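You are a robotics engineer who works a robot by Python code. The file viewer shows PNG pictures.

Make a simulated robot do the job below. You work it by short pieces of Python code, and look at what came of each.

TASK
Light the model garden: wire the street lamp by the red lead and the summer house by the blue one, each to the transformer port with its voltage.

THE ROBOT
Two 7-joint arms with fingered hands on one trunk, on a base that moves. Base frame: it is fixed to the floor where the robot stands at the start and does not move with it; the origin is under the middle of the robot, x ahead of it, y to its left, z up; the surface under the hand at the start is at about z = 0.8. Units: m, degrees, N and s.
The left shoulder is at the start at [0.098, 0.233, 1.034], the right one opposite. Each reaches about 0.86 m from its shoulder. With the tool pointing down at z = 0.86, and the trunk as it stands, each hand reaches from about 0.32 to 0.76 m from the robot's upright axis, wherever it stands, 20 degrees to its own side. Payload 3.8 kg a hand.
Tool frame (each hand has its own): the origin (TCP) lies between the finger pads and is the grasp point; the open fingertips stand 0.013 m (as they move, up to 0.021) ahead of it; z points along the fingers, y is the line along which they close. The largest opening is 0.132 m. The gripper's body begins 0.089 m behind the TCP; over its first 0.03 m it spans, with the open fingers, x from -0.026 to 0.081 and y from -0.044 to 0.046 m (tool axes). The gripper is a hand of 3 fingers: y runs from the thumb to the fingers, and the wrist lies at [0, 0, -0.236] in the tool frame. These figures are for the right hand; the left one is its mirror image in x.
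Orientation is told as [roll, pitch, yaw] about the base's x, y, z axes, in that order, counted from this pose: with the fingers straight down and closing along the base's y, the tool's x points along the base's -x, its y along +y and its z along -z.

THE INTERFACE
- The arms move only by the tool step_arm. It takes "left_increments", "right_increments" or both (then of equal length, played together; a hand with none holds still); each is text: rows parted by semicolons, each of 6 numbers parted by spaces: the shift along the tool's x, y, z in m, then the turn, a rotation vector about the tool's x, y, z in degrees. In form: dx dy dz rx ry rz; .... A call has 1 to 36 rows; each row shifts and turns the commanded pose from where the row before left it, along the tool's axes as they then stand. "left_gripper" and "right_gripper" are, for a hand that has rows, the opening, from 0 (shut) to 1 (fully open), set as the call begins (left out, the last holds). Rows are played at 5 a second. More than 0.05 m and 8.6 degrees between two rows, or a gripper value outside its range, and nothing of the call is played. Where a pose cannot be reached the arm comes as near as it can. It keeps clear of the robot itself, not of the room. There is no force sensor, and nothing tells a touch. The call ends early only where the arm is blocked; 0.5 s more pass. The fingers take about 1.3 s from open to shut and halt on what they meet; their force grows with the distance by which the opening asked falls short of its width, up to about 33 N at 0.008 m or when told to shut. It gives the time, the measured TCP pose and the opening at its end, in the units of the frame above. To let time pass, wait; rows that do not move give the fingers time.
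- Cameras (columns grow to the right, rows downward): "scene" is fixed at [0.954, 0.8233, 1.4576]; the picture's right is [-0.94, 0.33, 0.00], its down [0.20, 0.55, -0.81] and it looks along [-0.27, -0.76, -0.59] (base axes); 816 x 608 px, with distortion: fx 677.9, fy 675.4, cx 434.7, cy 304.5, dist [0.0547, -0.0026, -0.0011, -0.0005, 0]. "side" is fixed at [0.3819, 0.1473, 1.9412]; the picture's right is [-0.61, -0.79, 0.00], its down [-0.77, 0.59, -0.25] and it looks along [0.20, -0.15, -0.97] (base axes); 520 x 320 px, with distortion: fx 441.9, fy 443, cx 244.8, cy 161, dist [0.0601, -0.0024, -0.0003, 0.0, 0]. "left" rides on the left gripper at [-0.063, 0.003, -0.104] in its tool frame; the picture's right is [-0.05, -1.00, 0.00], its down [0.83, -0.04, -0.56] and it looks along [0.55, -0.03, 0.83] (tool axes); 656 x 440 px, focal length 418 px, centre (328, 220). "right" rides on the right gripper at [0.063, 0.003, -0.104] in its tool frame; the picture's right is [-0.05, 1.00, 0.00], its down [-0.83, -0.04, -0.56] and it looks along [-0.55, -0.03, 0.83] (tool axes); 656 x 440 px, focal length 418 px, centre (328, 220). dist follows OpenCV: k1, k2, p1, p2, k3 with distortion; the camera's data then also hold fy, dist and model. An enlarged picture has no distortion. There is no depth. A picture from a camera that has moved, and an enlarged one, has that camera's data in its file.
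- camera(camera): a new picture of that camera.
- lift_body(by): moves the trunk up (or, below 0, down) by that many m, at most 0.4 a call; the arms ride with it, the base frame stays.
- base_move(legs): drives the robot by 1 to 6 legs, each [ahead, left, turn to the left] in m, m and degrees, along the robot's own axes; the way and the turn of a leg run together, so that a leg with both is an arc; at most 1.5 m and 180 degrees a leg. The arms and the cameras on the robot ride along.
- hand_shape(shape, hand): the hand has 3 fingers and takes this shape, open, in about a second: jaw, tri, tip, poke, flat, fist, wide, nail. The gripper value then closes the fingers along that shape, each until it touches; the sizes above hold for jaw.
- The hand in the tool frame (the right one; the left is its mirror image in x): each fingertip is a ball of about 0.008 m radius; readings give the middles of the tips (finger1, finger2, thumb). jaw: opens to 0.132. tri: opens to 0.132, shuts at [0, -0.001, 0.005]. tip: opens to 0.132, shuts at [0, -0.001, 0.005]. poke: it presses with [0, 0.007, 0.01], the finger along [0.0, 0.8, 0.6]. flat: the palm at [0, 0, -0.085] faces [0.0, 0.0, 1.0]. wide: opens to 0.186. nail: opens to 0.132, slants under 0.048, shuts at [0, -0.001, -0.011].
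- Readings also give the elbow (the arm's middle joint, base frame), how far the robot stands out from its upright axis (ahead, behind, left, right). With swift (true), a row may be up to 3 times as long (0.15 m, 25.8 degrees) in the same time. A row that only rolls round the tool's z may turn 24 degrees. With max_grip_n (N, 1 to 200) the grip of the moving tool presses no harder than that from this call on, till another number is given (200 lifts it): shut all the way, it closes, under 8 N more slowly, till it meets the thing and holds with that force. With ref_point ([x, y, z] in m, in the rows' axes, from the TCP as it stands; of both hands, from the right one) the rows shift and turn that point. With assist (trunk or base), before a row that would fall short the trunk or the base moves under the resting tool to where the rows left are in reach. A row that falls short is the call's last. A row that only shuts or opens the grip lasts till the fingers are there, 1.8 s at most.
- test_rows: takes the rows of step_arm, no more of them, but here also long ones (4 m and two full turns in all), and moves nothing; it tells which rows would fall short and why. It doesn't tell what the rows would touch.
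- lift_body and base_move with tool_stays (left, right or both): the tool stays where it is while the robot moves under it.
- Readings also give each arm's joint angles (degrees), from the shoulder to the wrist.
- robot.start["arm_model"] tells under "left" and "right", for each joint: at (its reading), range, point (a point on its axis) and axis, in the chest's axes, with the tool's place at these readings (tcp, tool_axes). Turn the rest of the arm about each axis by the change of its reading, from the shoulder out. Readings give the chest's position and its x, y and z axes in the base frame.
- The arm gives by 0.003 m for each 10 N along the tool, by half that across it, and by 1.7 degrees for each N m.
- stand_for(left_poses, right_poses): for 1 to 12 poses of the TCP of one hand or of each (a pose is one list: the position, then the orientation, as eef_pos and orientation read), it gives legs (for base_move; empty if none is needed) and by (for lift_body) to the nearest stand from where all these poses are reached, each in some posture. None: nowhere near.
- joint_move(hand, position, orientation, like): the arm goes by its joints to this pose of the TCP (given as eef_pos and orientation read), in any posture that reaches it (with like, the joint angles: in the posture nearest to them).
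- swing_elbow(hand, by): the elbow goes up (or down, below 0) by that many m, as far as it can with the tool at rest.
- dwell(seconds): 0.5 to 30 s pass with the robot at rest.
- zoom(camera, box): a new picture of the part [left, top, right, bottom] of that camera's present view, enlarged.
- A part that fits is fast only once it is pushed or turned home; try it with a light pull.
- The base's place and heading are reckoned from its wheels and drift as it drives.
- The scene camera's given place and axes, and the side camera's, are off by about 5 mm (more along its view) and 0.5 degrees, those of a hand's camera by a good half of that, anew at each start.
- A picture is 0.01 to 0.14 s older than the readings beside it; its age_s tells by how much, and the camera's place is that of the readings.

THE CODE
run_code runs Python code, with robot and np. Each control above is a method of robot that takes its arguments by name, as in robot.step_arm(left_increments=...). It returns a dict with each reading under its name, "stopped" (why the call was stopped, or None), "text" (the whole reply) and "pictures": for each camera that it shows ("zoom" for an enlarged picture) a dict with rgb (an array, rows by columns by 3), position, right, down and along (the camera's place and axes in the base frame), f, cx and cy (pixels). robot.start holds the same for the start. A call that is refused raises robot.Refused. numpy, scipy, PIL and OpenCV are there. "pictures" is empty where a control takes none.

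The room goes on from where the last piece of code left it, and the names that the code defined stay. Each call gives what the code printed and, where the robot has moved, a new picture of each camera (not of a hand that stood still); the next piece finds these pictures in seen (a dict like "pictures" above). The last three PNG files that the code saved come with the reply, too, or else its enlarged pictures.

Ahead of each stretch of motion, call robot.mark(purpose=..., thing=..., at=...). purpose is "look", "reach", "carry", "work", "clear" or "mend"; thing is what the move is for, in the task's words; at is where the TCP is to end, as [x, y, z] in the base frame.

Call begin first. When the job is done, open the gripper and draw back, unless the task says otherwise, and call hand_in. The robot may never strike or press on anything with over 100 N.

Request:
begin()

```text
The code runs in /workdir/runs/start0.
time_s: 0.0
left_eef_pos: [0.5046, 0.0447, 0.9871]
left_orientation: [0.0, 0.0, 0.0]
left_width: 0.1321
left_shape: jaw
left_fingertips: [[-0.0112, 0.0748, 0.0044], [0.0119, 0.0736, 0.0055], [0.0, -0.0747, 0.0041]]
left_joint angles: [129.3, 46.6, -60.9, 88.1, -76.5, 109.5, -15.6]
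left_elbow: [0.404, 0.3051, 1.117]
right_eef_pos: [0.3711, -0.2335, 1.022]
right_orientation: [0.0, 0.0, 0.0]
right_width: 0.1319
right_shape: jaw
right_fingertips: [[0.0123, 0.0746, 0.005], [-0.0117, 0.0742, 0.0056], [-0.0004, -0.0753, 0.0039]]
right_joint angles: [118.5, 83.8, -41.0, 121.5, 123.8, -115.2, -13.5]
right_elbow: [0.2848, -0.4865, 1.1188]
trunk travel left (down, up): [-0.325, 0.157]
robot x, y, heading: [0.002, -0.0026, -0.0]
stands out: [0.592, 0.283, 0.375, 0.554]
chest position: [0.0509, -0.0001, 1.024]
chest axes: [[0.8578, 0.0, -0.514], [0.0, 1.0, 0.0], [0.514, 0.0, 0.8578]]
at 0 s; pictures: scene, right, left, side
```

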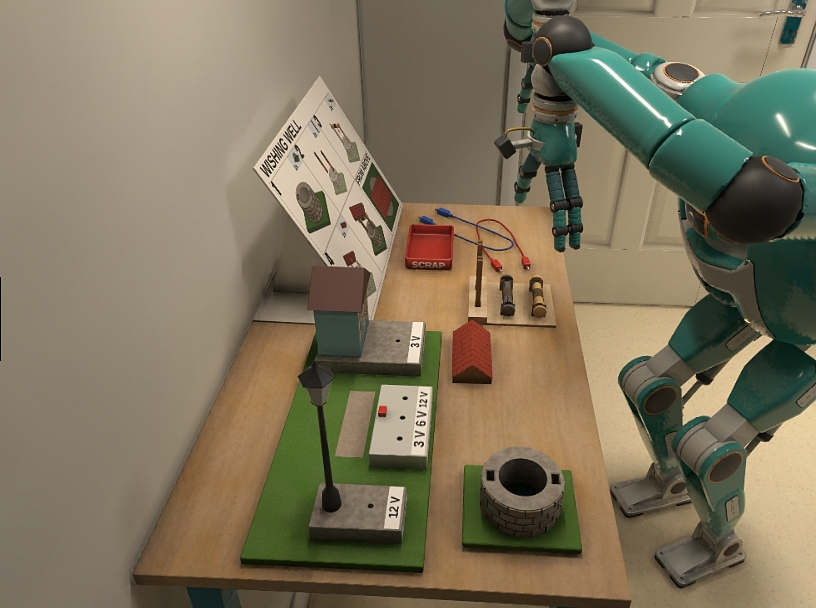

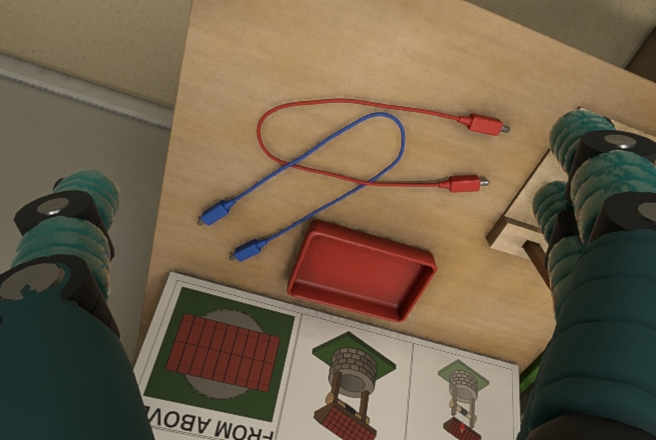

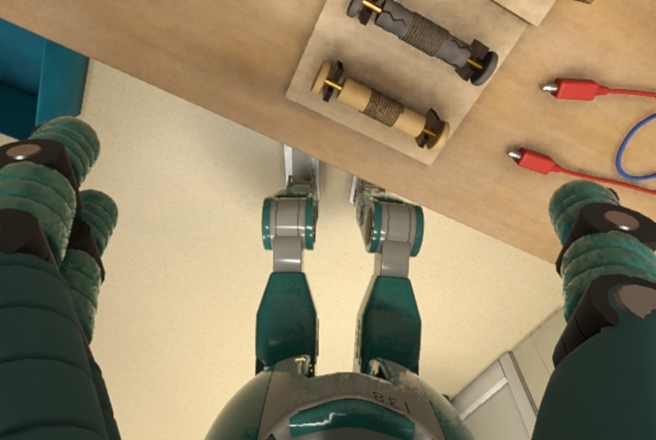

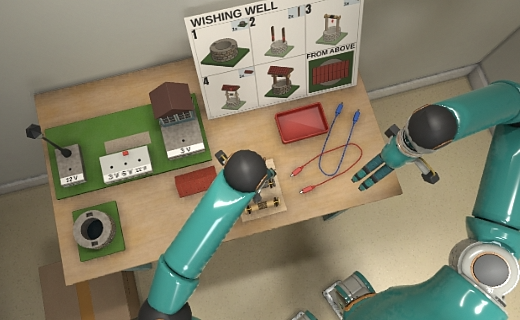

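```python
import cv2, pickle
from PIL import Image
print(robot.start.keys())
print(robot.start['arm_model'])
P=robot.start['pictures']
for k,v in P.items():
    print(k,{a:(b if a!='rgb' else b.shape) for a,b in v.items()})
Z={}
def zoom(cam,box,name):
    r=robot.zoom(camera=cam,box=box)
    z=r['pictures']['zoom']; Z[name]=z
    Image.fromarray(z['rgb']).save(name+'.png')
    print(name,{a:(b if a!='rgb' else b.shape) for a,b in z.items()})
    return z
zoom('scene',[340,365,470,480],'s_trans')
zoom('scene',[400,190,560,290],'s_leads')
zoom('side',[30,100,220,210],'d_garden')
```

```text
dict_keys(['stopped', 'text', 'time_s', 'left_eef_pos', 'left_orientation', 'left_width', 'left_shape', 'left_fingertips', 'left_joint angles', 'left_elbow', 'right_eef_pos', 'right_orientation', 'right_width', 'right_shape', 'right_fingertips', 'right_joint angles', 'right_elbow', 'trunk travel left (down, up)', 'robot x, y, heading', 'stands out', 'chest position', 'chest axes', 'pictures', 'arm_model'])
{'left': {'at': [129.32, 46.64, -60.9, 88.1, -76.54, 109.47, -15.57], 'range': [[-66.0, 170.0], [-23.0, 147.0], [-147.0, 147.0], [2.0, 144.0], [-164.0, 164.0], [-115.0, 115.0], [-172.0, 172.0]], 'point': [[0.02, 0.1739, 0.0], [0.0358, 0.2331, 0.0318], [0.1009, 0.2627, 0.0969], [0.2537, 0.3048, 0.2603], [0.278, 0.2283, 0.3195], [0.2874, 0.0446, 0.4038], [0.3157, 0.0445, 0.3567]], 'axis': [[0.0, -0.9553, -0.2955], [-0.6336, -0.2286, 0.7391], [-0.6737, -0.3067, -0.6724], [0.7387, -0.2496, -0.6262], [-0.0465, 0.9078, -0.4168], [0.8259, 0.2696, 0.4952], [-0.5142, 0.0002, 0.8576]], 'slides': [False, False, False, False, False, False, False], 'tcp': [0.4089, 0.0445, 0.2011], 'tool_axes': [[-0.8576, -0.0013, -0.5142], [-0.001, 1.0, -0.0009], [0.5142, -0.0002, -0.8576]]}, 'right': {'at': [118.53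, 83.84, -40.99, 121.5, 123.82, -115.17, -13.5], 'range': [[-66.0, 170.0], [-23.0, 147.0], [-147.0, 147.0], [2.0, 144.0], [-164.0, 164.0], [-115.0, 115.0], [-172.0, 172.0]], 'point': [[0.02, -0.1739, 0.0], [0.0379, -0.234, 0.0288], [0.0716, -0.3134, 0.0725], [0.1551, -0.4831, 0.1992], [0.1629, -0.4118, 0.2684], [0.1552, -0.2336, 0.3641], [0.1835, -0.2337, 0.317]], 'axis': [[0.0, -0.9553, 0.2955], [0.4777, -0.2596, -0.8393], [0.3481, -0.8212, 0.4522], [-0.9222, -0.2133, 0.3226], [-0.0382, 0.8804, 0.4727], [0.833, -0.2332, 0.5017], [0.5158, -0.0007, -0.8567]], 'slides': [False, False, False, False, False, False, False], 'tcp': [0.2771, -0.2338, 0.1616], 'tool_axes': [[-0.8567, -0.0002, -0.5158], [0.0002, 1.0, -0.0007], [0.5158, -0.0007, -0.8567]]}}
scene {'position': array([0.954 , 0.8233, 1.4576]), 'right': array([-0.9426,  0.3339,  0.    ]), 'down': array([ 0.1958,  0.5528, -0.81  ]), 'along': array([-0.2704, -0.7635, -0.5864]), 'f': 677.9, 'cx': 434.7, 'cy': 304.5, 'fy': 675.4, 'dist': array([ 0.0547, -0.0026, -0.0011, -0.0005,  0.    ]), 'model': 'radial', 'age_s': 0.103, 'rgb': (608, 816, 3)}
right {'position': array([ 0.3098, -0.2301,  1.1254]), 'right': array([5.150e-02, 9.987e-01, 5.000e-04]), 'down': array([ 0.83  , -0.0431,  0.5562]), 'along': array([ 0.5555, -0.0282, -0.8311]), 'f': 418.3, 'cx': 328.0, 'cy': 220.0, 'age_s': 0.101, 'rgb': (440, 656, 3)}
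left {'position': array([0.5681, 0.0478, 1.0912]), 'right': array([ 5.340e-02, -9.986e-01,  6.000e-04]), 'down': array([-0.831 , -0.0441,  0.5545]), 'along': array([-0.5537, -0.0301, -0.8322]), 'f': 418.3, 'cx': 328.0, 'cy': 220.0, 'age_s': 0.088, 'rgb': (440, 656, 3)}
side {'position': array([0.3819, 0.1473, 1.9412]), 'right': array([-0.6131, -0.79  ,  0.    ]), 'down': array([-0.7653,  0.594 , -0.2479]), 'along': array([ 0.1958, -0.152 , -0.9688]), 'f': 441.9, 'cx': 244.8, 'cy': 161.0, 'fy': 443.0, 'dist': array([ 0.0601, -0.0024, -0.0003,  0.    ,  0.    ]), 'model': 'radial', 'age_s': 0.088, 'rgb': (320, 520, 3)}
s_trans {'position': array([0.954 , 0.8233, 1.4576]), 'right': array([-0.9426,  0.3339,  0.    ]), 'down': array([ 0.1958,  0.5528, -0.81  ]), 'along': array([-0.2704, -0.7635, -0.5864]), 'f': 3568.9, 'cx': 563.8, 'cy': -319.3, 'age_s': 0.103, 'rgb': (606, 816, 3)}
s_leads {'position': array([0.954 , 0.8233, 1.4576]), 'right': array([-0.9426,  0.3339,  0.    ]), 'down': array([ 0.1958,  0.5528, -0.81  ]), 'along': array([-0.2704, -0.7635, -0.5864]), 'f': 3461.5, 'cx': 177.2, 'cy': 632.5, 'age_s': 0.103, 'rgb': (606, 816, 3)}
d_garden {'position': array([0.3819, 0.1473, 1.9412]), 'right': array([-0.6131, -0.79  ,  0.    ]), 'down': array([-0.7653,  0.594 , -0.2479]), 'along': array([ 0.1958, -0.152 , -0.9688]), 'f': 1227.6, 'cx': 588.7, 'cy': 177.0, 'age_s': 0.088, 'rgb': (321, 520, 3)}
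at 0 s; pictures: s_trans.png, s_leads.png, d_garden.png
```

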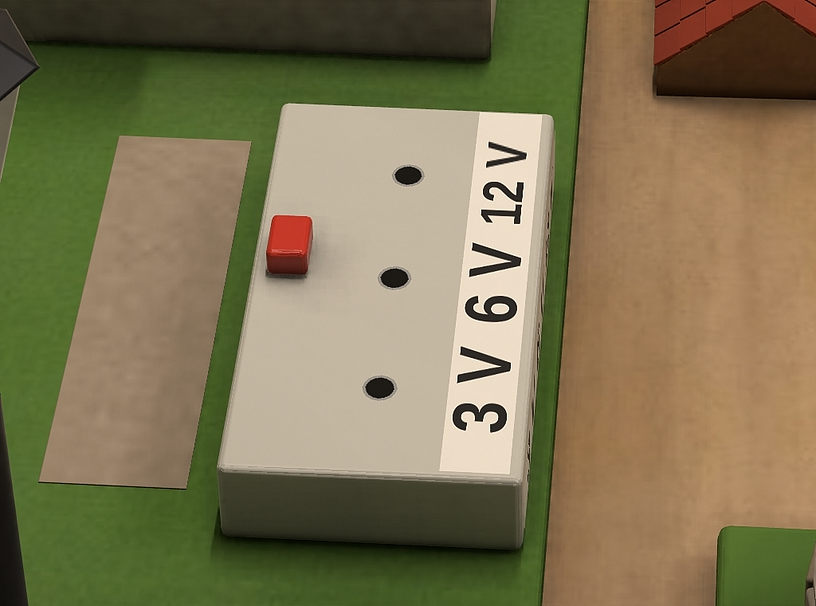

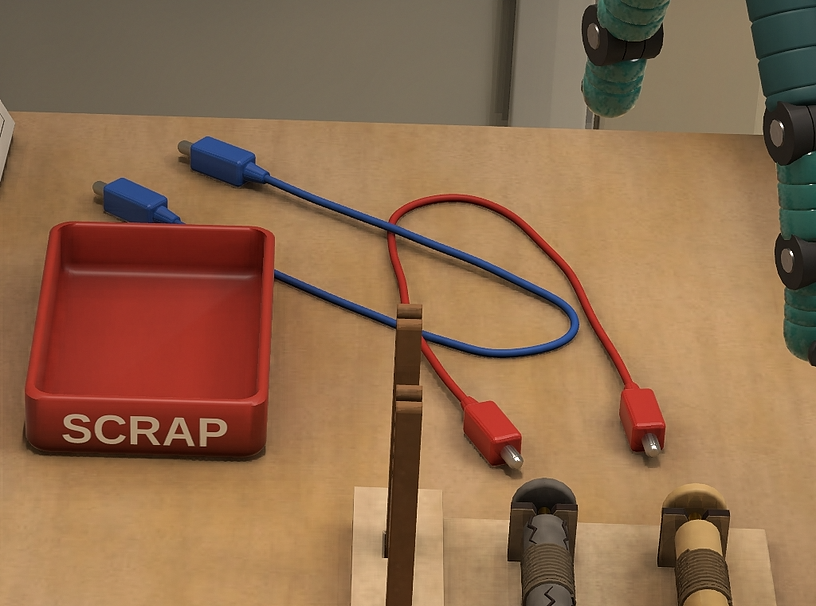

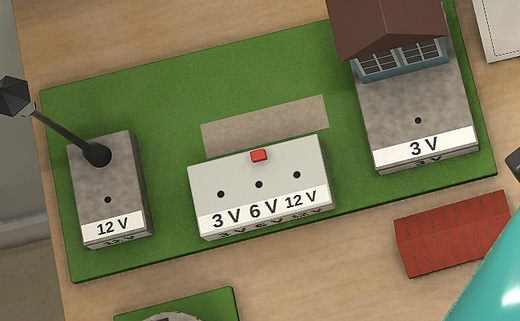

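```python
zoom('right',[180,80,420,280],'r_blue')
zoom('right',[400,80,560,220],'r_red')
zoom('side',[270,90,380,210],'d_leads')
```

```text
r_blue {'position': array([ 0.3098, -0.2301,  1.1254]), 'right': array([5.150e-02, 9.987e-01, 5.000e-04]), 'down': array([ 0.83  , -0.0431,  0.5562]), 'along': array([ 0.5555, -0.0282, -0.8311]), 'f': 920.3, 'cx': 389.6, 'cy': 308.0, 'age_s': 0.101, 'rgb': (440, 656, 3)}
r_red {'position': array([ 0.3098, -0.2301,  1.1254]), 'right': array([5.150e-02, 9.987e-01, 5.000e-04]), 'down': array([ 0.83  , -0.0431,  0.5562]), 'along': array([ 0.5555, -0.0282, -0.8311]), 'f': 1314.8, 'cx': -149.7, 'cy': 440.0, 'age_s': 0.101, 'rgb': (440, 656, 3)}
d_leads {'position': array([0.3819, 0.1473, 1.9412]), 'right': array([-0.6131, -0.79  ,  0.    ]), 'down': array([-0.7653,  0.594 , -0.2479]), 'along': array([ 0.1958, -0.152 , -0.9688]), 'f': 1186.9, 'cx': 45.5, 'cy': 189.7, 'age_s': 0.088, 'rgb': (321, 520, 3)}
at 0 s; pictures: r_blue.png, r_red.png, d_leads.png
```

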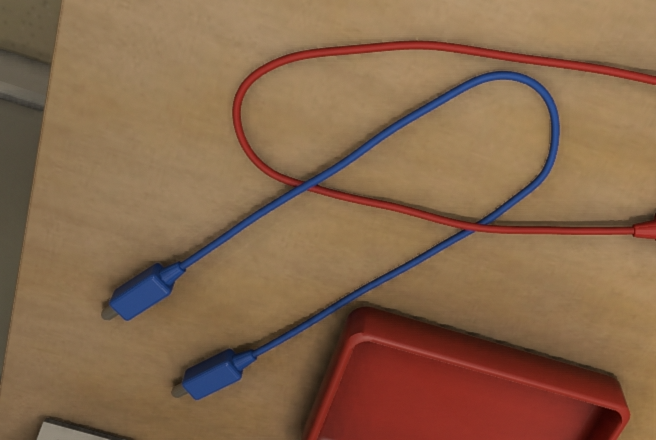

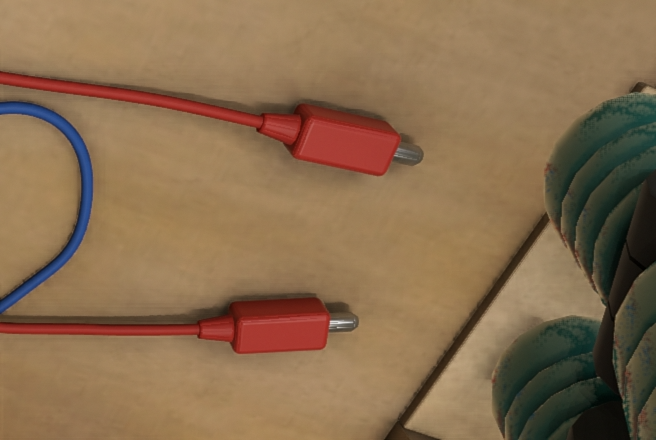

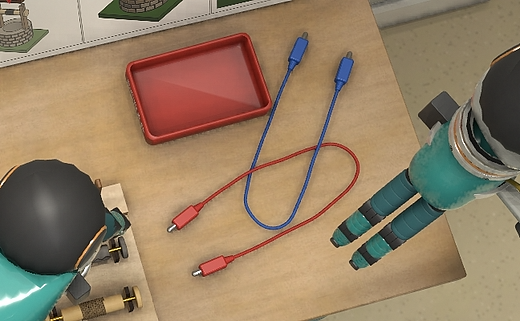

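```python
zoom('scene',[295,440,431,550],'s_lamp')
zoom('scene',[300,260,450,385],'s_house')
zoom('side',[90,135,165,195],'d_trans')
```

```text
s_lamp {'position': array([0.954 , 0.8233, 1.4576]), 'right': array([-0.9426,  0.3339,  0.    ]), 'down': array([ 0.1958,  0.5528, -0.81  ]), 'along': array([-0.2704, -0.7635, -0.5864]), 'f': 3750.3, 'cx': 802.8, 'cy': -749.6, 'age_s': 0.103, 'rgb': (606, 816, 3)}
s_house {'position': array([0.954 , 0.8233, 1.4576]), 'right': array([-0.9426,  0.3339,  0.    ]), 'down': array([ 0.1958,  0.5528, -0.81  ]), 'along': array([-0.2704, -0.7635, -0.5864]), 'f': 3273.4, 'cx': 695.5, 'cy': 215.7, 'age_s': 0.103, 'rgb': (606, 816, 3)}
d_trans {'position': array([0.3819, 0.1473, 1.9412]), 'right': array([-0.6131, -0.79  ,  0.    ]), 'down': array([-0.7653,  0.594 , -0.2479]), 'along': array([ 0.1958, -0.152 , -0.9688]), 'f': 2375.3, 'cx': 887.0, 'cy': 138.8, 'age_s': 0.088, 'rgb': (321, 520, 3)}
at 0 s; pictures: s_lamp.png, s_house.png, d_trans.png
```

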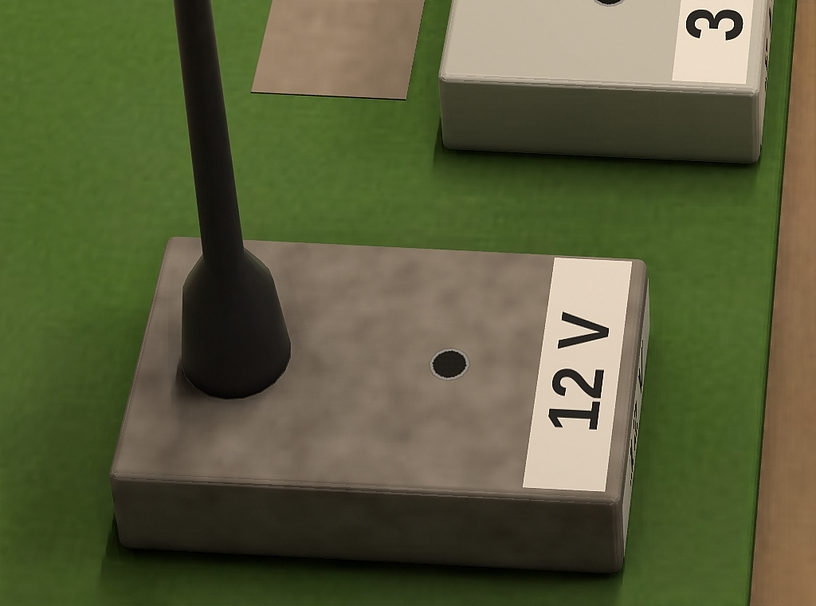

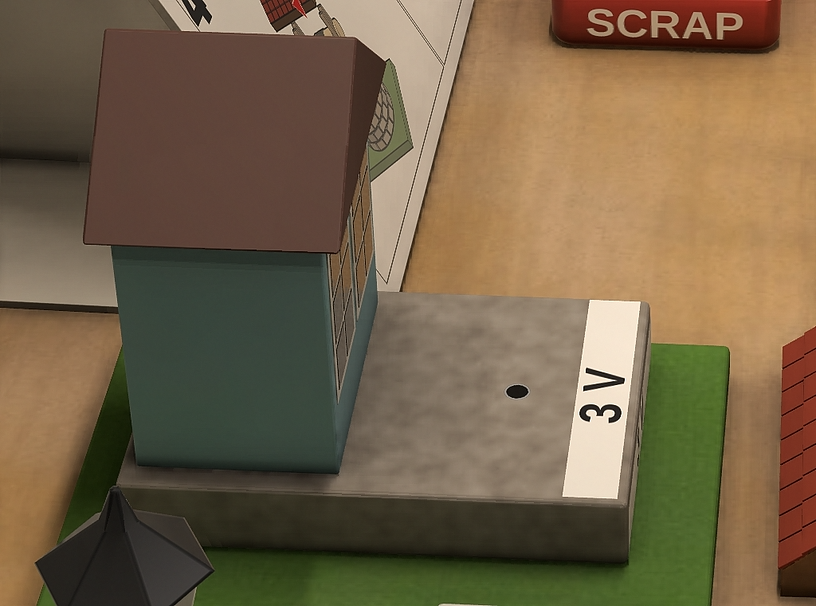

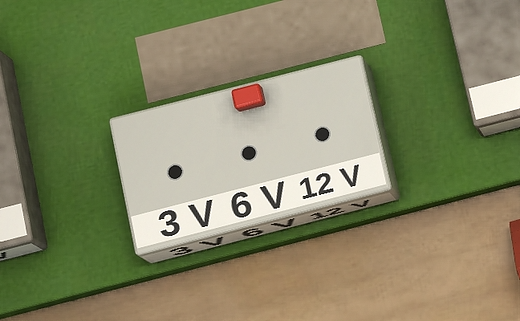

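```python
def ray(c,u,v):
    if 'dist' in c and c.get('dist') is not None:
        K=np.array([[c['f'],0,c['cx']],[0,c.get('fy',c['f']),c['cy']],[0,0,1.]])
        x,y=cv2.undistortPoints(np.array([[[u,v]]],float),K,np.array(c['dist'],float))[0,0]
    else:
        x=(u-c['cx'])/c['f']; y=(v-c['cy'])/c.get('fy',c['f'])
    d=np.array(c['along'])+x*np.array(c['right'])+y*np.array(c['down'])
    return np.array(c['position'],float),d/np.linalg.norm(d)
def proj(c,p):
    q=np.array(p)-c['position']; z=q@c['along']; x=q@c['right']/z; y=q@c['down']/z
    if 'dist' in c:
        k1,k2,p1,p2,k3=c['dist']; r2=x*x+y*y; s=1+k1*r2+k2*r2*r2
        x,y=x*s+2*p1*x*y+p2*(r2+2*x*x),y*s+p1*(r2+2*y*y)+2*p2*x*y
    return np.array([c['cx']+c['f']*x,c['cy']+c.get('fy',c['f'])*y])
def onz(c,u,v,z):
    o,d=ray(c,u,v); return o+d*(z-o[2])/d[2]
def tri(*obs):
    A=np.zeros((3,3));b=np.zeros(3);R=[]
    for c,u,v in obs:
        o,d=ray(c,u,v);M=np.eye(3)-np.outer(d,d);A+=M;b+=M@o;R.append((o,M))
    p=np.linalg.solve(A,b)
    return p,[round(float(np.linalg.norm(M@(p-o))),4) for o,M in R]
np.set_printoptions(precision=4,suppress=True,linewidth=150)
print('3V',tri((Z['s_trans'],379.5,387.5),(Z['d_trans'],175,172)))
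print('6V',tri((Z['s_trans'],394.5,278),(Z['d_trans'],249,153)))
print('12V',tri((Z['s_trans'],408,175),(Z['d_trans'],322,134)))
print('lamp',tri((Z['s_lamp'],449,364),(Z['d_garden'],108,199.5)))
print('house',tri((Z['s_house'],517,391.5),(Z['d_garden'],418,120)))
print('R1 tip',tri((Z['s_leads'],655,455),(Z['r_red'],422,156),(Z['d_leads'],193,274)))
print('R2 tip',tri((Z['s_leads'],518,467),(Z['r_red'],358,321),(Z['d_leads'],168,230)))
print('R1 relief',tri((Z['s_leads'],629,382),(Z['r_red'],260,123),(Z['d_leads'],234,257)))
print('R2 relief',tri((Z['s_leads'],464,399),(Z['r_red'],199,329),(Z['d_leads'],203,203)))
print('B1 tip',tri((Z['s_leads'],179,146),(Z['r_blue'],104,317),(Z['d_leads'],350,52)))
print('B2 tip',tri((Z['s_leads'],94,186),(Z['r_blue'],173,394),(Z['d_leads'],305,33)))
print('B1 relief',tri((Z['s_leads'],268,179),(Z['r_blue'],185,266),(Z['d_leads'],337,91)))
print('B2 relief',tri((Z['s_leads'],180,220),(Z['r_blue'],256,355),(Z['d_leads'],290,70)))
print('lamp top',tri((P['scene'],315,361),(Z['d_garden'],8,92)))
print('tray corner', tri((Z['s_leads'],270,232),(Z['d_leads'],268,104)))
```

```text
3V (array([0.8018, 0.2552, 0.8279]), [0.0027, 0.0027])
6V (array([0.7878, 0.2218, 0.8276]), [0.0028, 0.0028])
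12V (array([0.7739, 0.1886, 0.8278]), [0.0029, 0.0029])
lamp (array([0.8621, 0.3409, 0.8277]), [0.0026, 0.0026])
house (array([0.7475, 0.0677, 0.8269]), [0.0031, 0.0031])
R1 tip (array([ 0.453 , -0.0891,  0.7934]), [0.0021, 0.0057, 0.0072])
R2 tip (array([ 0.5023, -0.0977,  0.7934]), [0.0019, 0.0054, 0.0072])
R1 relief (array([ 0.4416, -0.1328,  0.7946]), [0.0009, 0.0055, 0.0061])
R2 relief (array([ 0.5026, -0.1431,  0.7939]), [0.0009, 0.0056, 0.0064])
B1 tip (array([ 0.5342, -0.3691,  0.789 ]), [0.0032, 0.0013, 0.0044])
B2 tip (array([ 0.5783, -0.346 ,  0.7902]), [0.003, 0.0013, 0.0042])
B1 relief (array([ 0.5101, -0.3294,  0.7896]), [0.003, 0.0023, 0.0051])
B2 relief (array([ 0.5565, -0.3048,  0.7925]), [0.0031, 0.0023, 0.0052])
lamp top (array([0.8966, 0.3195, 1.0328]), [0.0004, 0.0004])
tray corner (array([ 0.5392, -0.2574,  0.8103]), [0.0054, 0.0054])
at 0 s; pictures: none, as the robot has not moved
```

```python
zoom('scene',[490,110,640,260],'s_hands')
zoom('scene',[440,230,590,390],'s_kit')
zoom('side',[340,90,450,200],'d_hand')
```

```text
s_hands {'position': array([0.954 , 0.8233, 1.4576]), 'right': array([-0.9426,  0.3339,  0.    ]), 'down': array([ 0.1958,  0.5528, -0.81  ]), 'along': array([-0.2704, -0.7635, -0.5864]), 'f': 2741.5, 'cx': -116.6, 'cy': 784.9, 'age_s': 0.103, 'rgb': (606, 816, 3)}
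s_kit {'position': array([0.954 , 0.8233, 1.4576]), 'right': array([-0.9426,  0.3339,  0.    ]), 'down': array([ 0.1958,  0.5528, -0.81  ]), 'along': array([-0.2704, -0.7635, -0.5864]), 'f': 2558.4, 'cx': 105.6, 'cy': 281.7, 'age_s': 0.103, 'rgb': (606, 816, 3)}
d_hand {'position': array([0.3819, 0.1473, 1.9412]), 'right': array([-0.6131, -0.79  ,  0.    ]), 'down': array([-0.7653,  0.594 , -0.2479]), 'along': array([ 0.1958, -0.152 , -0.9688]), 'f': 1297.6, 'cx': -176.7, 'cy': 206.9, 'age_s': 0.088, 'rgb': (321, 520, 3)}
at 0 s; pictures: s_hands.png, s_kit.png, d_hand.png
```

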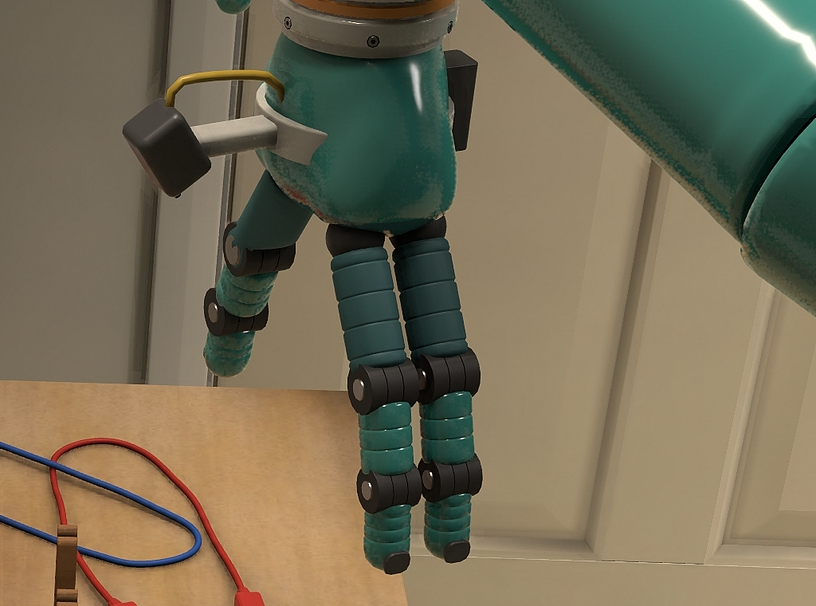

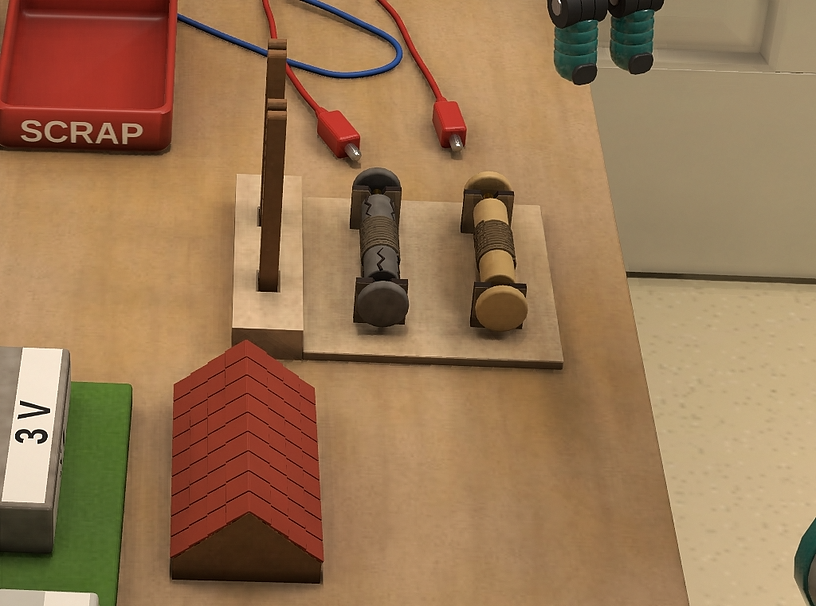

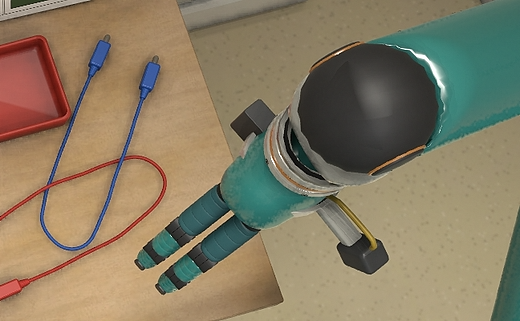

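```python
zoom('left',[490,50,656,190],'l_red')
zoom('side',[280,160,334,204],'d_redplugs')
zoom('side',[322,92,376,136],'d_blueplugs')
```

```text
l_red {'position': array([0.5681, 0.0478, 1.0912]), 'right': array([ 0.0534, -0.9986,  0.0006]), 'down': array([-0.831 , -0.0441,  0.5545]), 'along': array([-0.5537, -0.0301, -0.8322]), 'f': 1314.8, 'cx': -374.9, 'cy': 534.3, 'age_s': 0.088, 'rgb': (440, 656, 3)}
d_redplugs {'position': array([0.3819, 0.1473, 1.9412]), 'right': array([-0.6131, -0.79  ,  0.    ]), 'down': array([-0.7653,  0.594 , -0.2479]), 'along': array([ 0.1958, -0.152 , -0.9688]), 'f': 3236.6, 'cx': -194.9, 'cy': 7.3, 'age_s': 0.088, 'rgb': (321, 520, 3)}
d_blueplugs {'position': array([0.3819, 0.1473, 1.9412]), 'right': array([-0.6131, -0.79  ,  0.    ]), 'down': array([-0.7653,  0.594 , -0.2479]), 'along': array([ 0.1958, -0.152 , -0.9688]), 'f': 3236.6, 'cx': -499.7, 'cy': 502.2, 'age_s': 0.088, 'rgb': (321, 520, 3)}
at 0 s; pictures: l_red.png, d_redplugs.png, d_blueplugs.png
```

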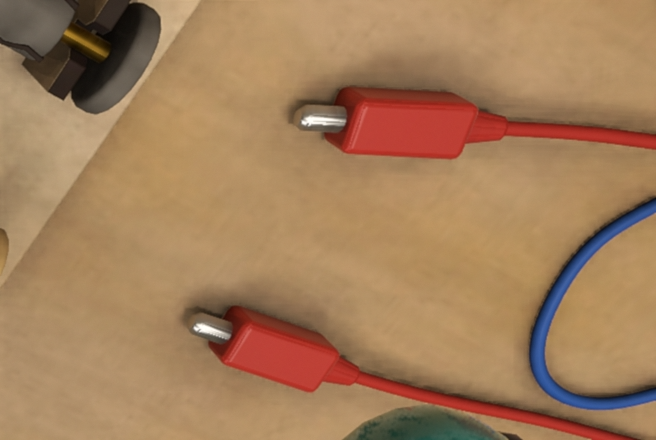

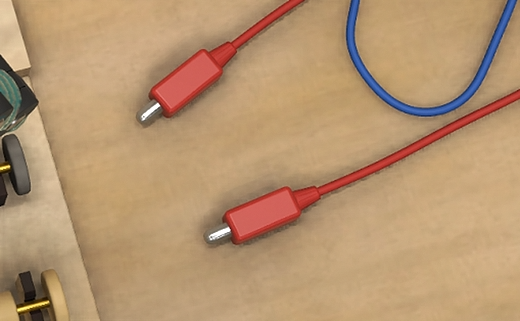

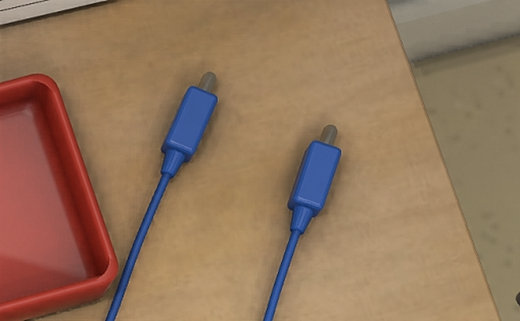

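```python
zoom('right',[430,100,530,205],'r_red2')
zoom('right',[185,185,285,270],'r_blue2')
zoom('scene',[450,200,560,290],'s_red2')
```

```text
r_red2 {'position': array([ 0.3098, -0.2301,  1.1254]), 'right': array([0.0515, 0.9987, 0.0005]), 'down': array([ 0.83  , -0.0431,  0.5562]), 'along': array([ 0.5555, -0.0282, -0.8311]), 'f': 1753.0, 'cx': -309.0, 'cy': 502.9, 'age_s': 0.101, 'rgb': (440, 656, 3)}
r_blue2 {'position': array([ 0.3098, -0.2301,  1.1254]), 'right': array([0.0515, 0.9987, 0.0005]), 'down': array([ 0.83  , -0.0431,  0.5562]), 'along': array([ 0.5555, -0.0282, -0.8311]), 'f': 2165.5, 'cx': 809.4, 'cy': 181.2, 'age_s': 0.101, 'rgb': (440, 656, 3)}
s_red2 {'position': array([0.954 , 0.8233, 1.4576]), 'right': array([-0.9426,  0.3339,  0.    ]), 'down': array([ 0.1958,  0.5528, -0.81  ]), 'along': array([-0.2704, -0.7635, -0.5864]), 'f': 4551.4, 'cx': -63.3, 'cy': 703.1, 'age_s': 0.103, 'rgb': (606, 816, 3)}
at 0 s; pictures: r_red2.png, r_blue2.png, s_red2.png
```

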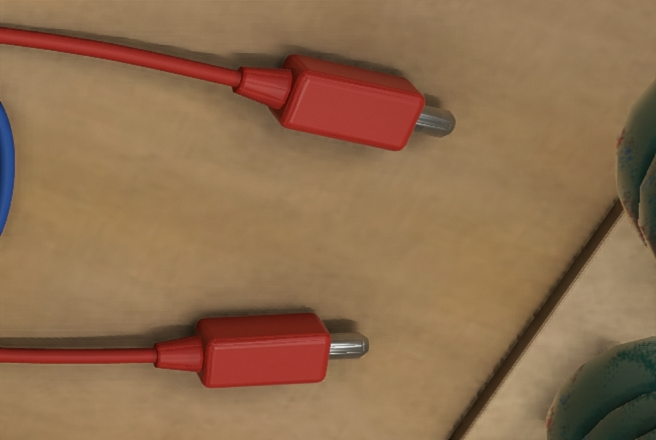

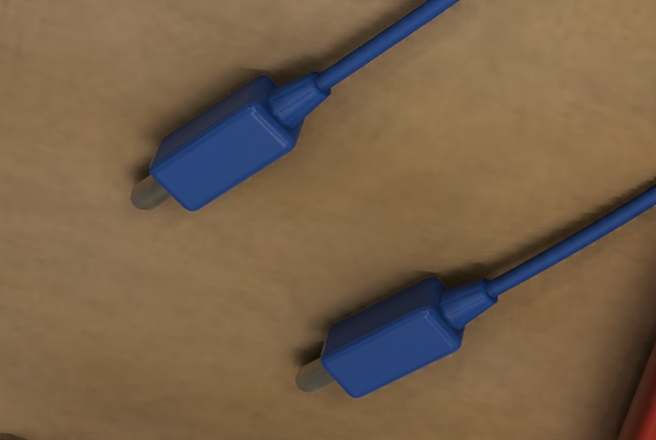

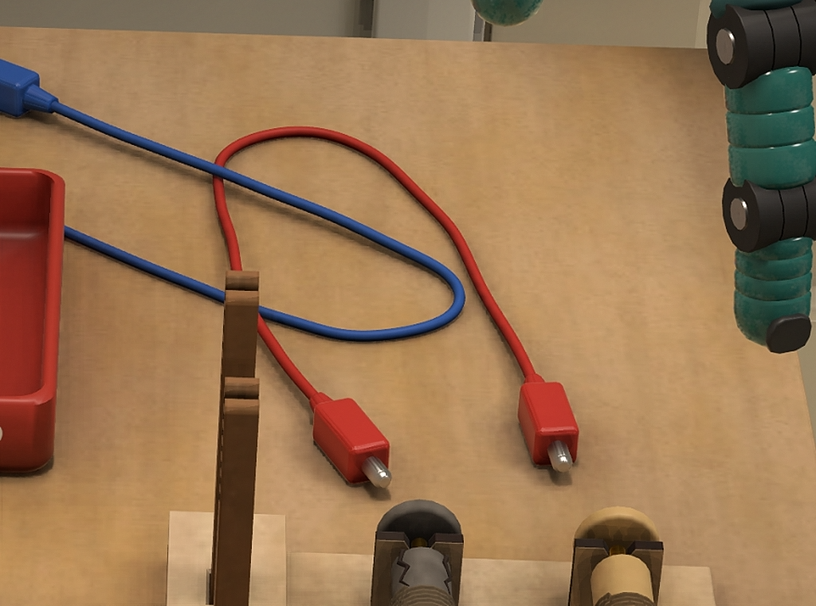

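```python
from scipy.optimize import least_squares
from scipy.spatial.transform import Rotation as Rot
for k in P: Z[k]=P[k]
def camname(n):
    return n if n in P else {'s':'scene','d':'side','r':'right','l':'left'}[n[0]]
OBS={
'3V':[('s_trans',379.5,387.5),('d_trans',175,172)],
'6V':[('s_trans',394.5,278),('d_trans',249,153)],
'12V':[('s_trans',408,175),('d_trans',322,134)],
'lamp':[('s_lamp',449,364),('d_garden',108,199.5)],
'house':[('s_house',517,391.5),('d_garden',418,120)],
'R1pin':[('s_red2',561,460),('r_red2',441,123),('l_red',202,323),('d_redplugs',213,237.5)],
'R2pin':[('s_red2',380,476),('r_red2',355,345),('l_red',306,117),('d_redplugs',145.5,117)],
'R1rel':[('s_red2',534,377),('r_red2',238,79),('l_red',357,377),('d_redplugs',318,191)],
'R2rel':[('s_red2',316,396),('r_red2',157,355),('l_red',505,128),('d_redplugs',233,46)],
'B1pin':[('s_leads',186,148),('r_blue2',146,195),('d_blueplugs',330.5,132)],
'B2pin':[('s_leads',101,188),('r_blue2',311,377),('d_blueplugs',209,79.5)],
'B1rel':[('s_leads',268,179),('r_blue2',323,83),('d_blueplugs',297,232)],
'B2rel':[('s_leads',180,220),('r_blue2',491,290),('d_blueplugs',167,176)],
'lamptop':[('s_house',115,487),('d_garden',8,92)],
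}
OBS.pop('lamptop')
cams=['scene','side','right','left']
def adj(c,x):
    c=dict(c); R=Rot.from_rotvec(x[3:6]).as_matrix()
    c['position']=c['position']+x[:3]
    for k in('right','down','along'): c[k]=R@c[k]
    return c
names=list(OBS)
X0=np.array([tri(*[(Z[n],u,v) for n,u,v in OBS[k]])[0] for k in names])
def res(x):
    r=[];C={c:x[6*i:6*i+6] for i,c in enumerate(cams)};X=x[24:].reshape(-1,3)
    for k,p in zip(names,X):
        for n,u,v in OBS[k]:
            c=adj(Z[n],C[camname(n)]); e=proj(c,p)-[u,v]
            r+=list(e/c['f']*np.linalg.norm(p-c['position'])/0.0004)
    for c in cams:
        s=1 if c in('scene','side') else .55
        r+=list(C[c][:3]/(0.004*s))+list(C[c][3:]/np.radians(.4*s))
    zs=X[:5,2]; r+=list((zs-zs.mean())/0.0003)
    zs=X[5:,2]; r+=list((zs-zs.mean())/0.0004)
    return np.array(r)
s=least_squares(res,np.r_[np.zeros(24),X0.ravel()])
CAL={c:s.x[6*i:6*i+6] for i,c in enumerate(cams)}
for c in cams: print(c,CAL[c][:3],np.degrees(CAL[c][3:]))
PT=dict(zip(names,s.x[24:].reshape(-1,3)))
for k in PT: print(k,PT[k])
print(np.abs(s.fun).max(), np.sqrt((s.fun**2).mean()))
A=lambda n: adj(Z[n],CAL[camname(n)])
```

```text
scene [-0.0031 -0.0009 -0.0021] [-0.5273  0.2421 -0.1357]
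side [-0.0032 -0.0019  0.0028] [ 0.2357  0.2754 -0.1546]
right [ 0.0013 -0.0002  0.0022] [ 0.0696 -0.1642 -0.0753]
left [ 0.0006  0.0011 -0.0025] [ 0.2345 -0.1007 -0.0507]
3V [0.7936 0.2548 0.8358]
6V [0.7796 0.2216 0.8358]
12V [0.7656 0.1885 0.8359]
lamp [0.8538 0.3401 0.8357]
house [0.7389 0.0684 0.8359]
R1pin [ 0.447  -0.0915  0.8053]
R2pin [ 0.4955 -0.1001  0.8052]
R1rel [ 0.4359 -0.1319  0.8058]
R2rel [ 0.4958 -0.142   0.8059]
B1pin [ 0.5243 -0.3606  0.8052]
B2pin [ 0.5679 -0.3386  0.8054]
B1rel [ 0.5025 -0.3246  0.8053]
B2rel [ 0.5483 -0.3012  0.806 ]
1.647187769336404 0.5832827822446182
at 0 s; pictures: none, as the robot has not moved
```

```python
ud=PT['3V']-PT['12V']; vv=ud[:2]/np.linalg.norm(ud[:2]); uu=np.array([vv[1],-vv[0]])
print('table heading',np.degrees(np.arctan2(uu[1],uu[0])))
T=lambda p: np.array([p[:2]@uu,p[:2]@vv,p[2]])
for k in PT: print(k,T(PT[k]))
ZT=0.799
# plug R2 top corners
for n,pts in [('r_red2',[(204,340),(329,335),(327,381),(205,387)]),('l_red',[(355,100),(476,104),(460,157),(341,153)])]:
    for zz in (0.812,):
        q=[onz(A(n),u,v,zz) for u,v in pts]; print(n,np.array(q),[np.linalg.norm(q[i]-q[(i+1)%4]) for i in range(4)])
print('table corners',[T(onz(A('side'),u,v,ZT)) for u,v in [(66,284),(402,193),(356,40),(35,95)]])
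print('table corners scene',[T(onz(A('scene'),u,v,ZT)) for u,v in [(630,601),(549,207),(135,577)]])
print('garden',[T(onz(A('d_garden'),u,v,ZT+.006)) for u,v in [(72,281),(497,174),(40,90)]])
print('transformer',[T(onz(A('d_trans'),u,v,.8358)) for u,v in [(110,119),(362,55),(391,189),(138,256)]])
print('house base',[T(onz(A('s_house'),u,v,.8358)) for u,v in [(650,303),(630,503),(120,484),(340,472),(377,291)]])
print('lamp base',[T(onz(A('s_lamp'),u,v,.8358)) for u,v in [(648,262),(622,499),(112,477),(168,238),(236,360)]])
print('house ridge front',T(tri((A('s_house'),356,38),(A('d_garden'),386,33))[0]))
print('roof ridge',T(tri((A('s_kit'),248,512),(A('d_garden'),399,246))[0]), [T(onz(A('s_kit'),u,v,ZT)) for u,v in [(171,579),(321,583)]],T(onz(A('s_kit'),247,340,.83)))
print('rack',[T(onz(A('s_kit'),u,v,ZT+.004)) for u,v in [(562,362),(540,205),(303,353),(305,197)]])
print('well base',[T(onz(A('scene'),u,v,ZT+.006)) for u,v in [(464,465),(572,471),(582,549),(463,544)]])
print('well top',tri((A('scene'),523,473),(A('side'),91,230)),T(tri((A('scene'),523,473),(A('side'),91,230))[0]))
print('lamp top',T(tri((A('scene'),315,361),(A('d_garden'),8,92))[0]))
print('tray',[T(onz(A('d_leads'),u,v,ZT+.022)) for u,v in [(126,63),(248,33),(272,108),(148,142)]])
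# posts
b=onz(A('s_kit'),268,281,ZT+.025);print('post1 base',T(b))
o,d=ray(A('s_kit'),277,103); t=((b-o)[:2]@d[:2])/(d[:2]@d[:2]); print('post top',T(o+t*d))
b=onz(A('s_kit'),266,215,ZT+.025);print('post2 base',T(b))
print('board bottom',[T(onz(A('side'),u,v,ZT)) for u,v in [(209,119),(357,85)]])
red=[(234,257),(262,246),(285,234),(310,219),(335,201),(352,182),(358,166),(352,151),(337,144),(318,147),(285,157),(250,171),(225,187),(203,203)]
blue=[(337,91),(328,120),(318,147),(303,188),(293,214),(283,226),(270,228),(254,220),(246,202),(250,171),(262,140),(276,102),(290,70)]
for nm,c in(('red',red),('blue',blue)):
    q=np.array([onz(A('d_leads'),u,v,ZT+.002) for u,v in c]); print(nm,np.linalg.norm(np.diff(q,axis=0),axis=1).sum()); print(np.array([T(p) for p in q])[:,:2].T)
```

```text
table heading -22.89104688185402
3V [0.632  0.5434 0.8358]
6V [0.632  0.5074 0.8358]
12V [0.632  0.4715 0.8359]
lamp [0.6543 0.6454 0.8357]
house [0.6541 0.3504 0.8359]
R1pin [0.4474 0.0896 0.8053]
R2pin [0.4954 0.1005 0.8052]
R1rel [0.4529 0.0481 0.8058]
R2rel [0.512  0.062  0.8059]
B1pin [ 0.6233 -0.1283  0.8052]
B2pin [ 0.6549 -0.0911  0.8054]
B1rel [ 0.5892 -0.1036  0.8053]
B2rel [ 0.6223 -0.0642  0.806 ]
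r_red2 [[ 0.4889 -0.1341  0.812 ]
 [ 0.4891 -0.1087  0.812 ]
 [ 0.5    -0.1075  0.812 ]
 [ 0.5001 -0.1327  0.812 ]] [np.float64(0.025360471902717386), np.float64(0.010958969898730473), np.float64(0.025137047609454632), np.float64(0.011273559222844148)]
l_red [[ 0.5012 -0.1049  0.812 ]
 [ 0.5018 -0.1302  0.812 ]
 [ 0.4907 -0.1313  0.812 ]
 [ 0.4902 -0.1059  0.812 ]] [np.float64(0.025274255212237366), np.float64(0.011078982511197318), np.float64(0.025420502681644603), np.float64(0.011039052536090726)]
table corners [array([0.3815, 0.7142, 0.799 ]), array([ 0.3787, -0.1655,  0.799 ]), array([ 0.8267, -0.1894,  0.799 ]), array([0.896 , 0.7127, 0.799 ])]
table corners scene [array([0.378 , 0.7185, 0.799 ]), array([ 0.389 , -0.1654,  0.799 ]), array([0.8951, 0.7193, 0.799 ])]
garden [array([0.5954, 0.7011, 0.805 ]), array([0.5921, 0.2917, 0.805 ]), array([0.7897, 0.7008, 0.805 ])]
transformer [array([0.6659, 0.5687, 0.8358]), array([0.6657, 0.4447, 0.8358]), array([0.5968, 0.4452, 0.8358]), array([0.5962, 0.5682, 0.8358])]
house base [array([0.6168, 0.3029, 0.8358]), array([0.616 , 0.4001, 0.8358]), array([0.766 , 0.4002, 0.8358]), array([0.7024, 0.391 , 0.8358]), array([0.7037, 0.3015, 0.8358])]
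lamp base [array([0.6166, 0.6179, 0.8358]), array([0.6165, 0.6757, 0.8358]), array([0.7165, 0.6764, 0.8358]), array([0.717 , 0.6174, 0.8358]), array([0.6973, 0.6473, 0.8358])]
house ridge front [0.6955 0.3513 0.9619]
roof ridge [0.543  0.395  0.8319] [array([0.5721, 0.3969, 0.799 ]), array([0.515 , 0.3959, 0.799 ])] [0.5455 0.2842 0.83  ]
rack [array([0.4119, 0.2557, 0.803 ]), array([0.4114, 0.1356, 0.803 ]), array([0.5212, 0.2556, 0.803 ]), array([0.5195, 0.1352, 0.803 ])]
well base [array([0.5517, 0.5541, 0.805 ]), array([0.4192, 0.5556, 0.805 ]), array([0.4206, 0.6649, 0.805 ]), array([0.5505, 0.6667, 0.805 ])]
well top (array([0.6854, 0.3762, 0.863 ]), [0.0012, 0.0012]) [0.4851 0.6132 0.863 ]
lamp top [0.6954 0.6395 1.0375]
tray [array([0.6679, 0.0969, 0.821 ]), array([ 0.6666, -0.0307,  0.821 ]), array([ 0.5848, -0.0299,  0.821 ]), array([0.5831, 0.0987, 0.821 ])]
post1 base [0.5369 0.2333 0.824 ]
post top [0.5366 0.2333 0.9128]
post2 base [0.538  0.1827 0.824 ]
board bottom [array([0.7072, 0.2711, 0.799 ]), array([ 0.6961, -0.1494,  0.799 ])]
red 0.34517976949216245
[[ 0.4539  0.4572  0.4628  0.4708  0.4817  0.4957  0.5098  0.5261  0.537   0.5389  0.5376  0.5329  0.5237  0.5137]
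 [ 0.047   0.0173 -0.0082 -0.0367 -0.0663 -0.0887 -0.0998 -0.099  -0.0868 -0.0674 -0.0324  0.0058  0.0347  0.0605]]
blue 0.3514501112236968
[[ 0.59    0.5632  0.5389  0.5026  0.4799  0.4709  0.4724  0.4842  0.5036  0.5329  0.5605  0.595   0.6239]
 [-0.1046 -0.086  -0.0674 -0.0398 -0.022  -0.0088  0.0042  0.017   0.0191  0.0058 -0.0155 -0.0413 -0.0655]]
at 0 s; pictures: none, as the robot has not moved
```

```python
zoom('side',[20,200,215,320],'d_floor')
zoom('scene',[560,380,816,608],'s_floor')
for z in (0,0.1,0.3):
    print(z,[T(onz(A('side'),u,v,z)) for u,v in [(39,267),(122,277),(133,319),(48,319)]])
print('foot',[T(onz(A('scene'),u,v,0)) for u,v in [(656,552),(680,588),(745,565),(612,487),(626,517)]])
AM=robot.start['arm_model']
def fk_chest(h,q):
    m=AM[h]; R=np.eye(3); t=np.zeros(3); pts=[]
    for i in range(7):
        a=np.array(m['axis'][i]);a=a/np.linalg.norm(a); p=np.array(m['point'][i])
        pts.append(R@p+t)
        Ri=Rot.from_rotvec(a*np.radians(q[i]-m['at'][i])).as_matrix()
        t=R@(p-Ri@p)+t; R=R@Ri
    return R@np.array(m['tcp'])+t, R@np.array(m['tool_axes']).T, pts
S0=robot.start
CH0=np.array(S0['chest axes']).T; CP0=np.array(S0['chest position'])
R0=np.diag([-1.,1,-1])
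def rpy2R(o): return Rot.from_euler('xyz',o,degrees=True).as_matrix()@R0
def R2rpy(R): return Rot.from_matrix(R@R0.T).as_euler('xyz',degrees=True)
for h in('left','right'):
    p,R,pts=fk_chest(h,AM[h]['at']); print(CP0+CH0@p,R2rpy(CH0@R),[CP0+CH0@x for x in pts])
```

```text
d_floor {'position': array([0.3819, 0.1473, 1.9412]), 'right': array([-0.6131, -0.79  ,  0.    ]), 'down': array([-0.7653,  0.594 , -0.2479]), 'along': array([ 0.1958, -0.152 , -0.9688]), 'f': 1191.8, 'cx': 598.4, 'cy': -103.6, 'age_s': 0.088, 'rgb': (321, 520, 3)}
s_floor {'position': array([0.954 , 0.8233, 1.4576]), 'right': array([-0.9426,  0.3339,  0.    ]), 'down': array([ 0.1958,  0.5528, -0.81  ]), 'along': array([-0.2704, -0.7635, -0.5864]), 'f': 1811.9, 'cx': -259.3, 'cy': -200.1, 'age_s': 0.103, 'rgb': (606, 816, 3)}
0 [array([0.5421, 1.1132, 0.    ]), array([0.4088, 0.7875, 0.    ]), array([0.2334, 0.775 , 0.    ]), array([0.3275, 1.1069, 0.    ])]
0.1 [array([0.5293, 1.0704, 0.1   ]), array([0.4028, 0.7615, 0.1   ]), array([0.2365, 0.7496, 0.1   ]), array([0.3257, 1.0645, 0.1   ])]
0.3 [array([0.5036, 0.9848, 0.3   ]), array([0.3908, 0.7094, 0.3   ]), array([0.2425, 0.6988, 0.3   ]), array([0.322 , 0.9795, 0.3   ])]
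foot [array([0.0752, 0.0886, 0.    ]), array([0.0407, 0.1804, 0.    ]), array([-0.1267,  0.109 ,  0.    ]), array([ 0.1495, -0.1037,  0.    ]), array([ 0.1294, -0.0092,  0.    ])]
[0.505  0.0444 0.9863] [-0.0131 -0.0157  0.0751] [array([0.0681, 0.1738, 1.0137]), array([0.098 , 0.233 , 1.0329]), array([0.1873, 0.2626, 1.0553]), array([0.4023, 0.3047, 1.1169]), array([0.4536, 0.2282, 1.1552]), array([0.505 , 0.0445, 1.2227]), array([0.5051, 0.0444, 1.1677])]
[ 0.3717 -0.2339  1.0202] [-0.0402 -0.1209  0.0112] [array([ 0.0681, -0.174 ,  1.0137]), array([ 0.0982, -0.2341,  1.0292]), array([ 0.1496, -0.3135,  1.0494]), array([ 0.2863, -0.4832,  1.1152]), array([ 0.3286, -0.4119,  1.1705]), array([ 0.3712, -0.2337,  1.2566]), array([ 0.3712, -0.2338,  1.2016])]
at 0 s; pictures: d_floor.png, s_floor.png
```

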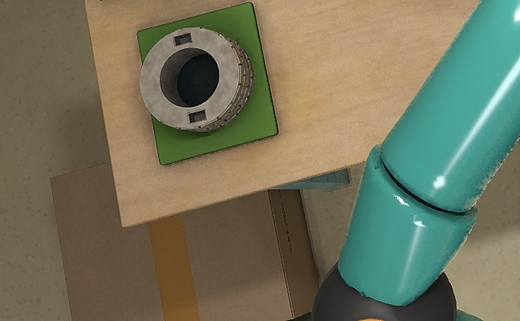

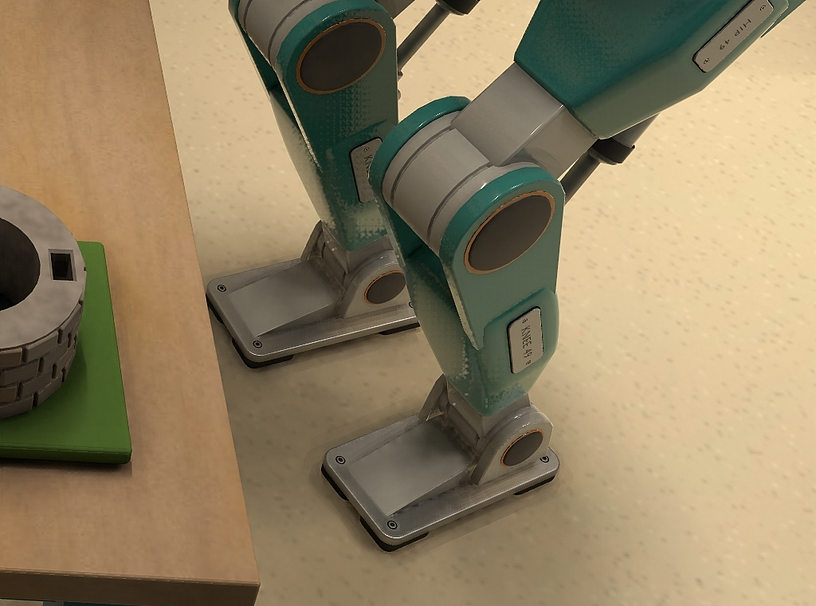

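```python
print('box foot',[T(onz(A('d_floor'),u,v,0)) for u,v in [(300,190),(319,290)]])
TH=np.arctan2(uu[1],uu[0]); RT=Rot.from_euler('z',TH).as_matrix()   # table -> base
def B(p): return RT@np.array(p,float)
def Rz(d): return Rot.from_euler('z',d,degrees=True).as_matrix()
DOWN=np.array([0,0,-1.])
def R_from(h,p,zp,a):
    # p: pin direction, zp: direction square to it on the side the fingers point; a: lean of the fingers toward the pin
    a=np.radians(a); z=np.cos(a)*zp+np.sin(a)*p; xp=np.cos(a)*p-np.sin(a)*zp
    x=-xp if h=='right' else xp
    return np.column_stack([x,np.cross(z,x),z])
def hd(d): return np.array([np.cos(np.radians(d)),np.sin(np.radians(d)),0])
def Rpick(h,head,a): return R_from(h,hd(head),DOWN,a)
def Rins(h,head,a): return R_from(h,DOWN,hd(head),a)
def fk(h,q,base=(0,0,0)):
    p,R,pts=fk_chest(h,q); Rb=Rz(base[2]); o=np.array([base[0],base[1],0])
    f=lambda x:o+Rb@(CP0+CH0@x)
    return f(p),Rb@CH0@R,[f(x) for x in pts]
def ik(h,p,R,q0,base=(0,0,0),w=1e-4,ez=None):
    rg=np.array(AM[h]['range']); q0=np.clip(q0,rg[:,0]+.5,rg[:,1]-.5)
    def f(q):
        pp,RR,pts=fk(h,q,base)
        r=np.r_[(pp-p)*10,Rot.from_matrix(RR@R.T).as_rotvec()*2,w*(q-q0)]
        if ez is not None: r=np.r_[r,0.3*(pts[3][2]-ez)]
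        return r
    s=least_squares(f,q0,bounds=(rg[:,0],rg[:,1])); pp,RR,pts=fk(h,s.x,base)
    return s.x,np.linalg.norm(pp-p),np.degrees(Rot.from_matrix(RR@R.T).magnitude()),pts
def interp(p0,R0_,p1,R1,n):
    rv=Rot.from_matrix(R1@R0_.T).as_rotvec()
    return [(p0+(p1-p0)*t,Rot.from_rotvec(rv*t).as_matrix()@R0_) for t in np.linspace(0,1,n+1)[1:]]
def follow(h,q,way,base,ez=None,n=8):
    p,R,_=fk(h,q,base)
    for nm,p1,R1 in way:
        worst=0
        for pp,RR in interp(p,R,np.array(p1),R1,n):
            q,e,er,pts=ik(h,pp,RR,q,base,ez=ez); worst=max(worst,e*1000+er)
        p,R=np.array(p1),R1
        print(h,nm,q.round(0),'err',round(worst,1),'elbow',pts[3].round(2))
    return q
base=(0.04,-0.02,0)
qr=follow('right',np.array(AM['right']['at']),[('preR1',[.45,.06,.86],Rpick('right',97.5,6)),('R1',[.45,.06,.812],Rpick('right',97.5,6)),('hold',[.44,-.22,.86],Rpick('right',135,6))],base)
ql=follow('left',np.array(AM['left']['at']),[('mid',[.55,.05,.95],Rpick('left',250,6)),('B1',[.603,-.113,.812],Rpick('left',324,6)),('B1put',[.45,-.09,.812],Rpick('left',290,6)),('mid',[.48,0,.88],Rpick('left',200,6)),('R2',[.506,.075,.812],Rpick('left',113,6))],base)
ql=follow('left',np.array(AM['left']['at']),[('B1alt',[.603,-.113,.812],Rpick('left',144,0)),('B1put',[.45,-.09,.812],Rpick('left',115,0)),('R2',[.506,.075,.812],Rpick('left',113,6))],base)
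base=(-0.02,0.48,0)
qr2=follow('right',qr,[('ins',[.632,.4715,.857],Rins('right',5,6))],base,n=20)
ql2=follow('left',ql,[('ins',[.654,.645,.857],Rins('left',-35,6))],base,n=20)
```

```text
box foot [array([0.4204, 0.7368, 0.    ]), array([0.2647, 0.7387, 0.    ])]
right preR1 [115.  30. -59. 103.  90. -99. -90.] err 0.0 elbow [ 0.46 -0.25  1.02]
right R1 [111.  29. -63. 104.  85. -96. -91.] err 0.0 elbow [ 0.46 -0.26  0.99]
right hold [  94.   78.  -43.  127.  104.  -99. -151.] err 0.0 elbow [ 0.34 -0.51  1.03]
left mid [126.  55. -65.  93. -73. 100.  50.] err 0.0 elbow [0.43 0.33 1.1 ]
left B1 [124.  25. -78.  69. -89.  84. 125.] err 0.0 elbow [0.46 0.17 1.05]
left B1put [122.  35. -77. 108. -89.  83. 120.] err 0.0 elbow [0.46 0.23 1.06]
left mid [120.  47. -66. 104. -76.  97.  16.] err 0.0 elbow [0.45 0.3  1.07]
left R2 [111.  53. -68. 108. -87.  99. -77.] err 0.0 elbow [0.44 0.34 1.03]
left B1alt [122.  19. -71.  59. -92.  93. -60.] err 0.0 elbow [0.45 0.15 1.03]
left B1put [118.  30. -70. 102. -90.  95. -57.] err 0.0 elbow [0.46 0.21 1.03]
left R2 [112.  53. -69. 108. -87.  99. -77.] err 0.0 elbow [0.44 0.34 1.03]
right ins [ 108.   42.  -93.  109.   -8.  -87. -162.] err 0.0 elbow [0.39 0.17 0.98]
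left ins [  55.   62.  -27.  106. -150.   14.  -56.] err 0.0 elbow [0.22 0.96 0.87]
at 0 s; pictures: none, as the robot has not moved
```

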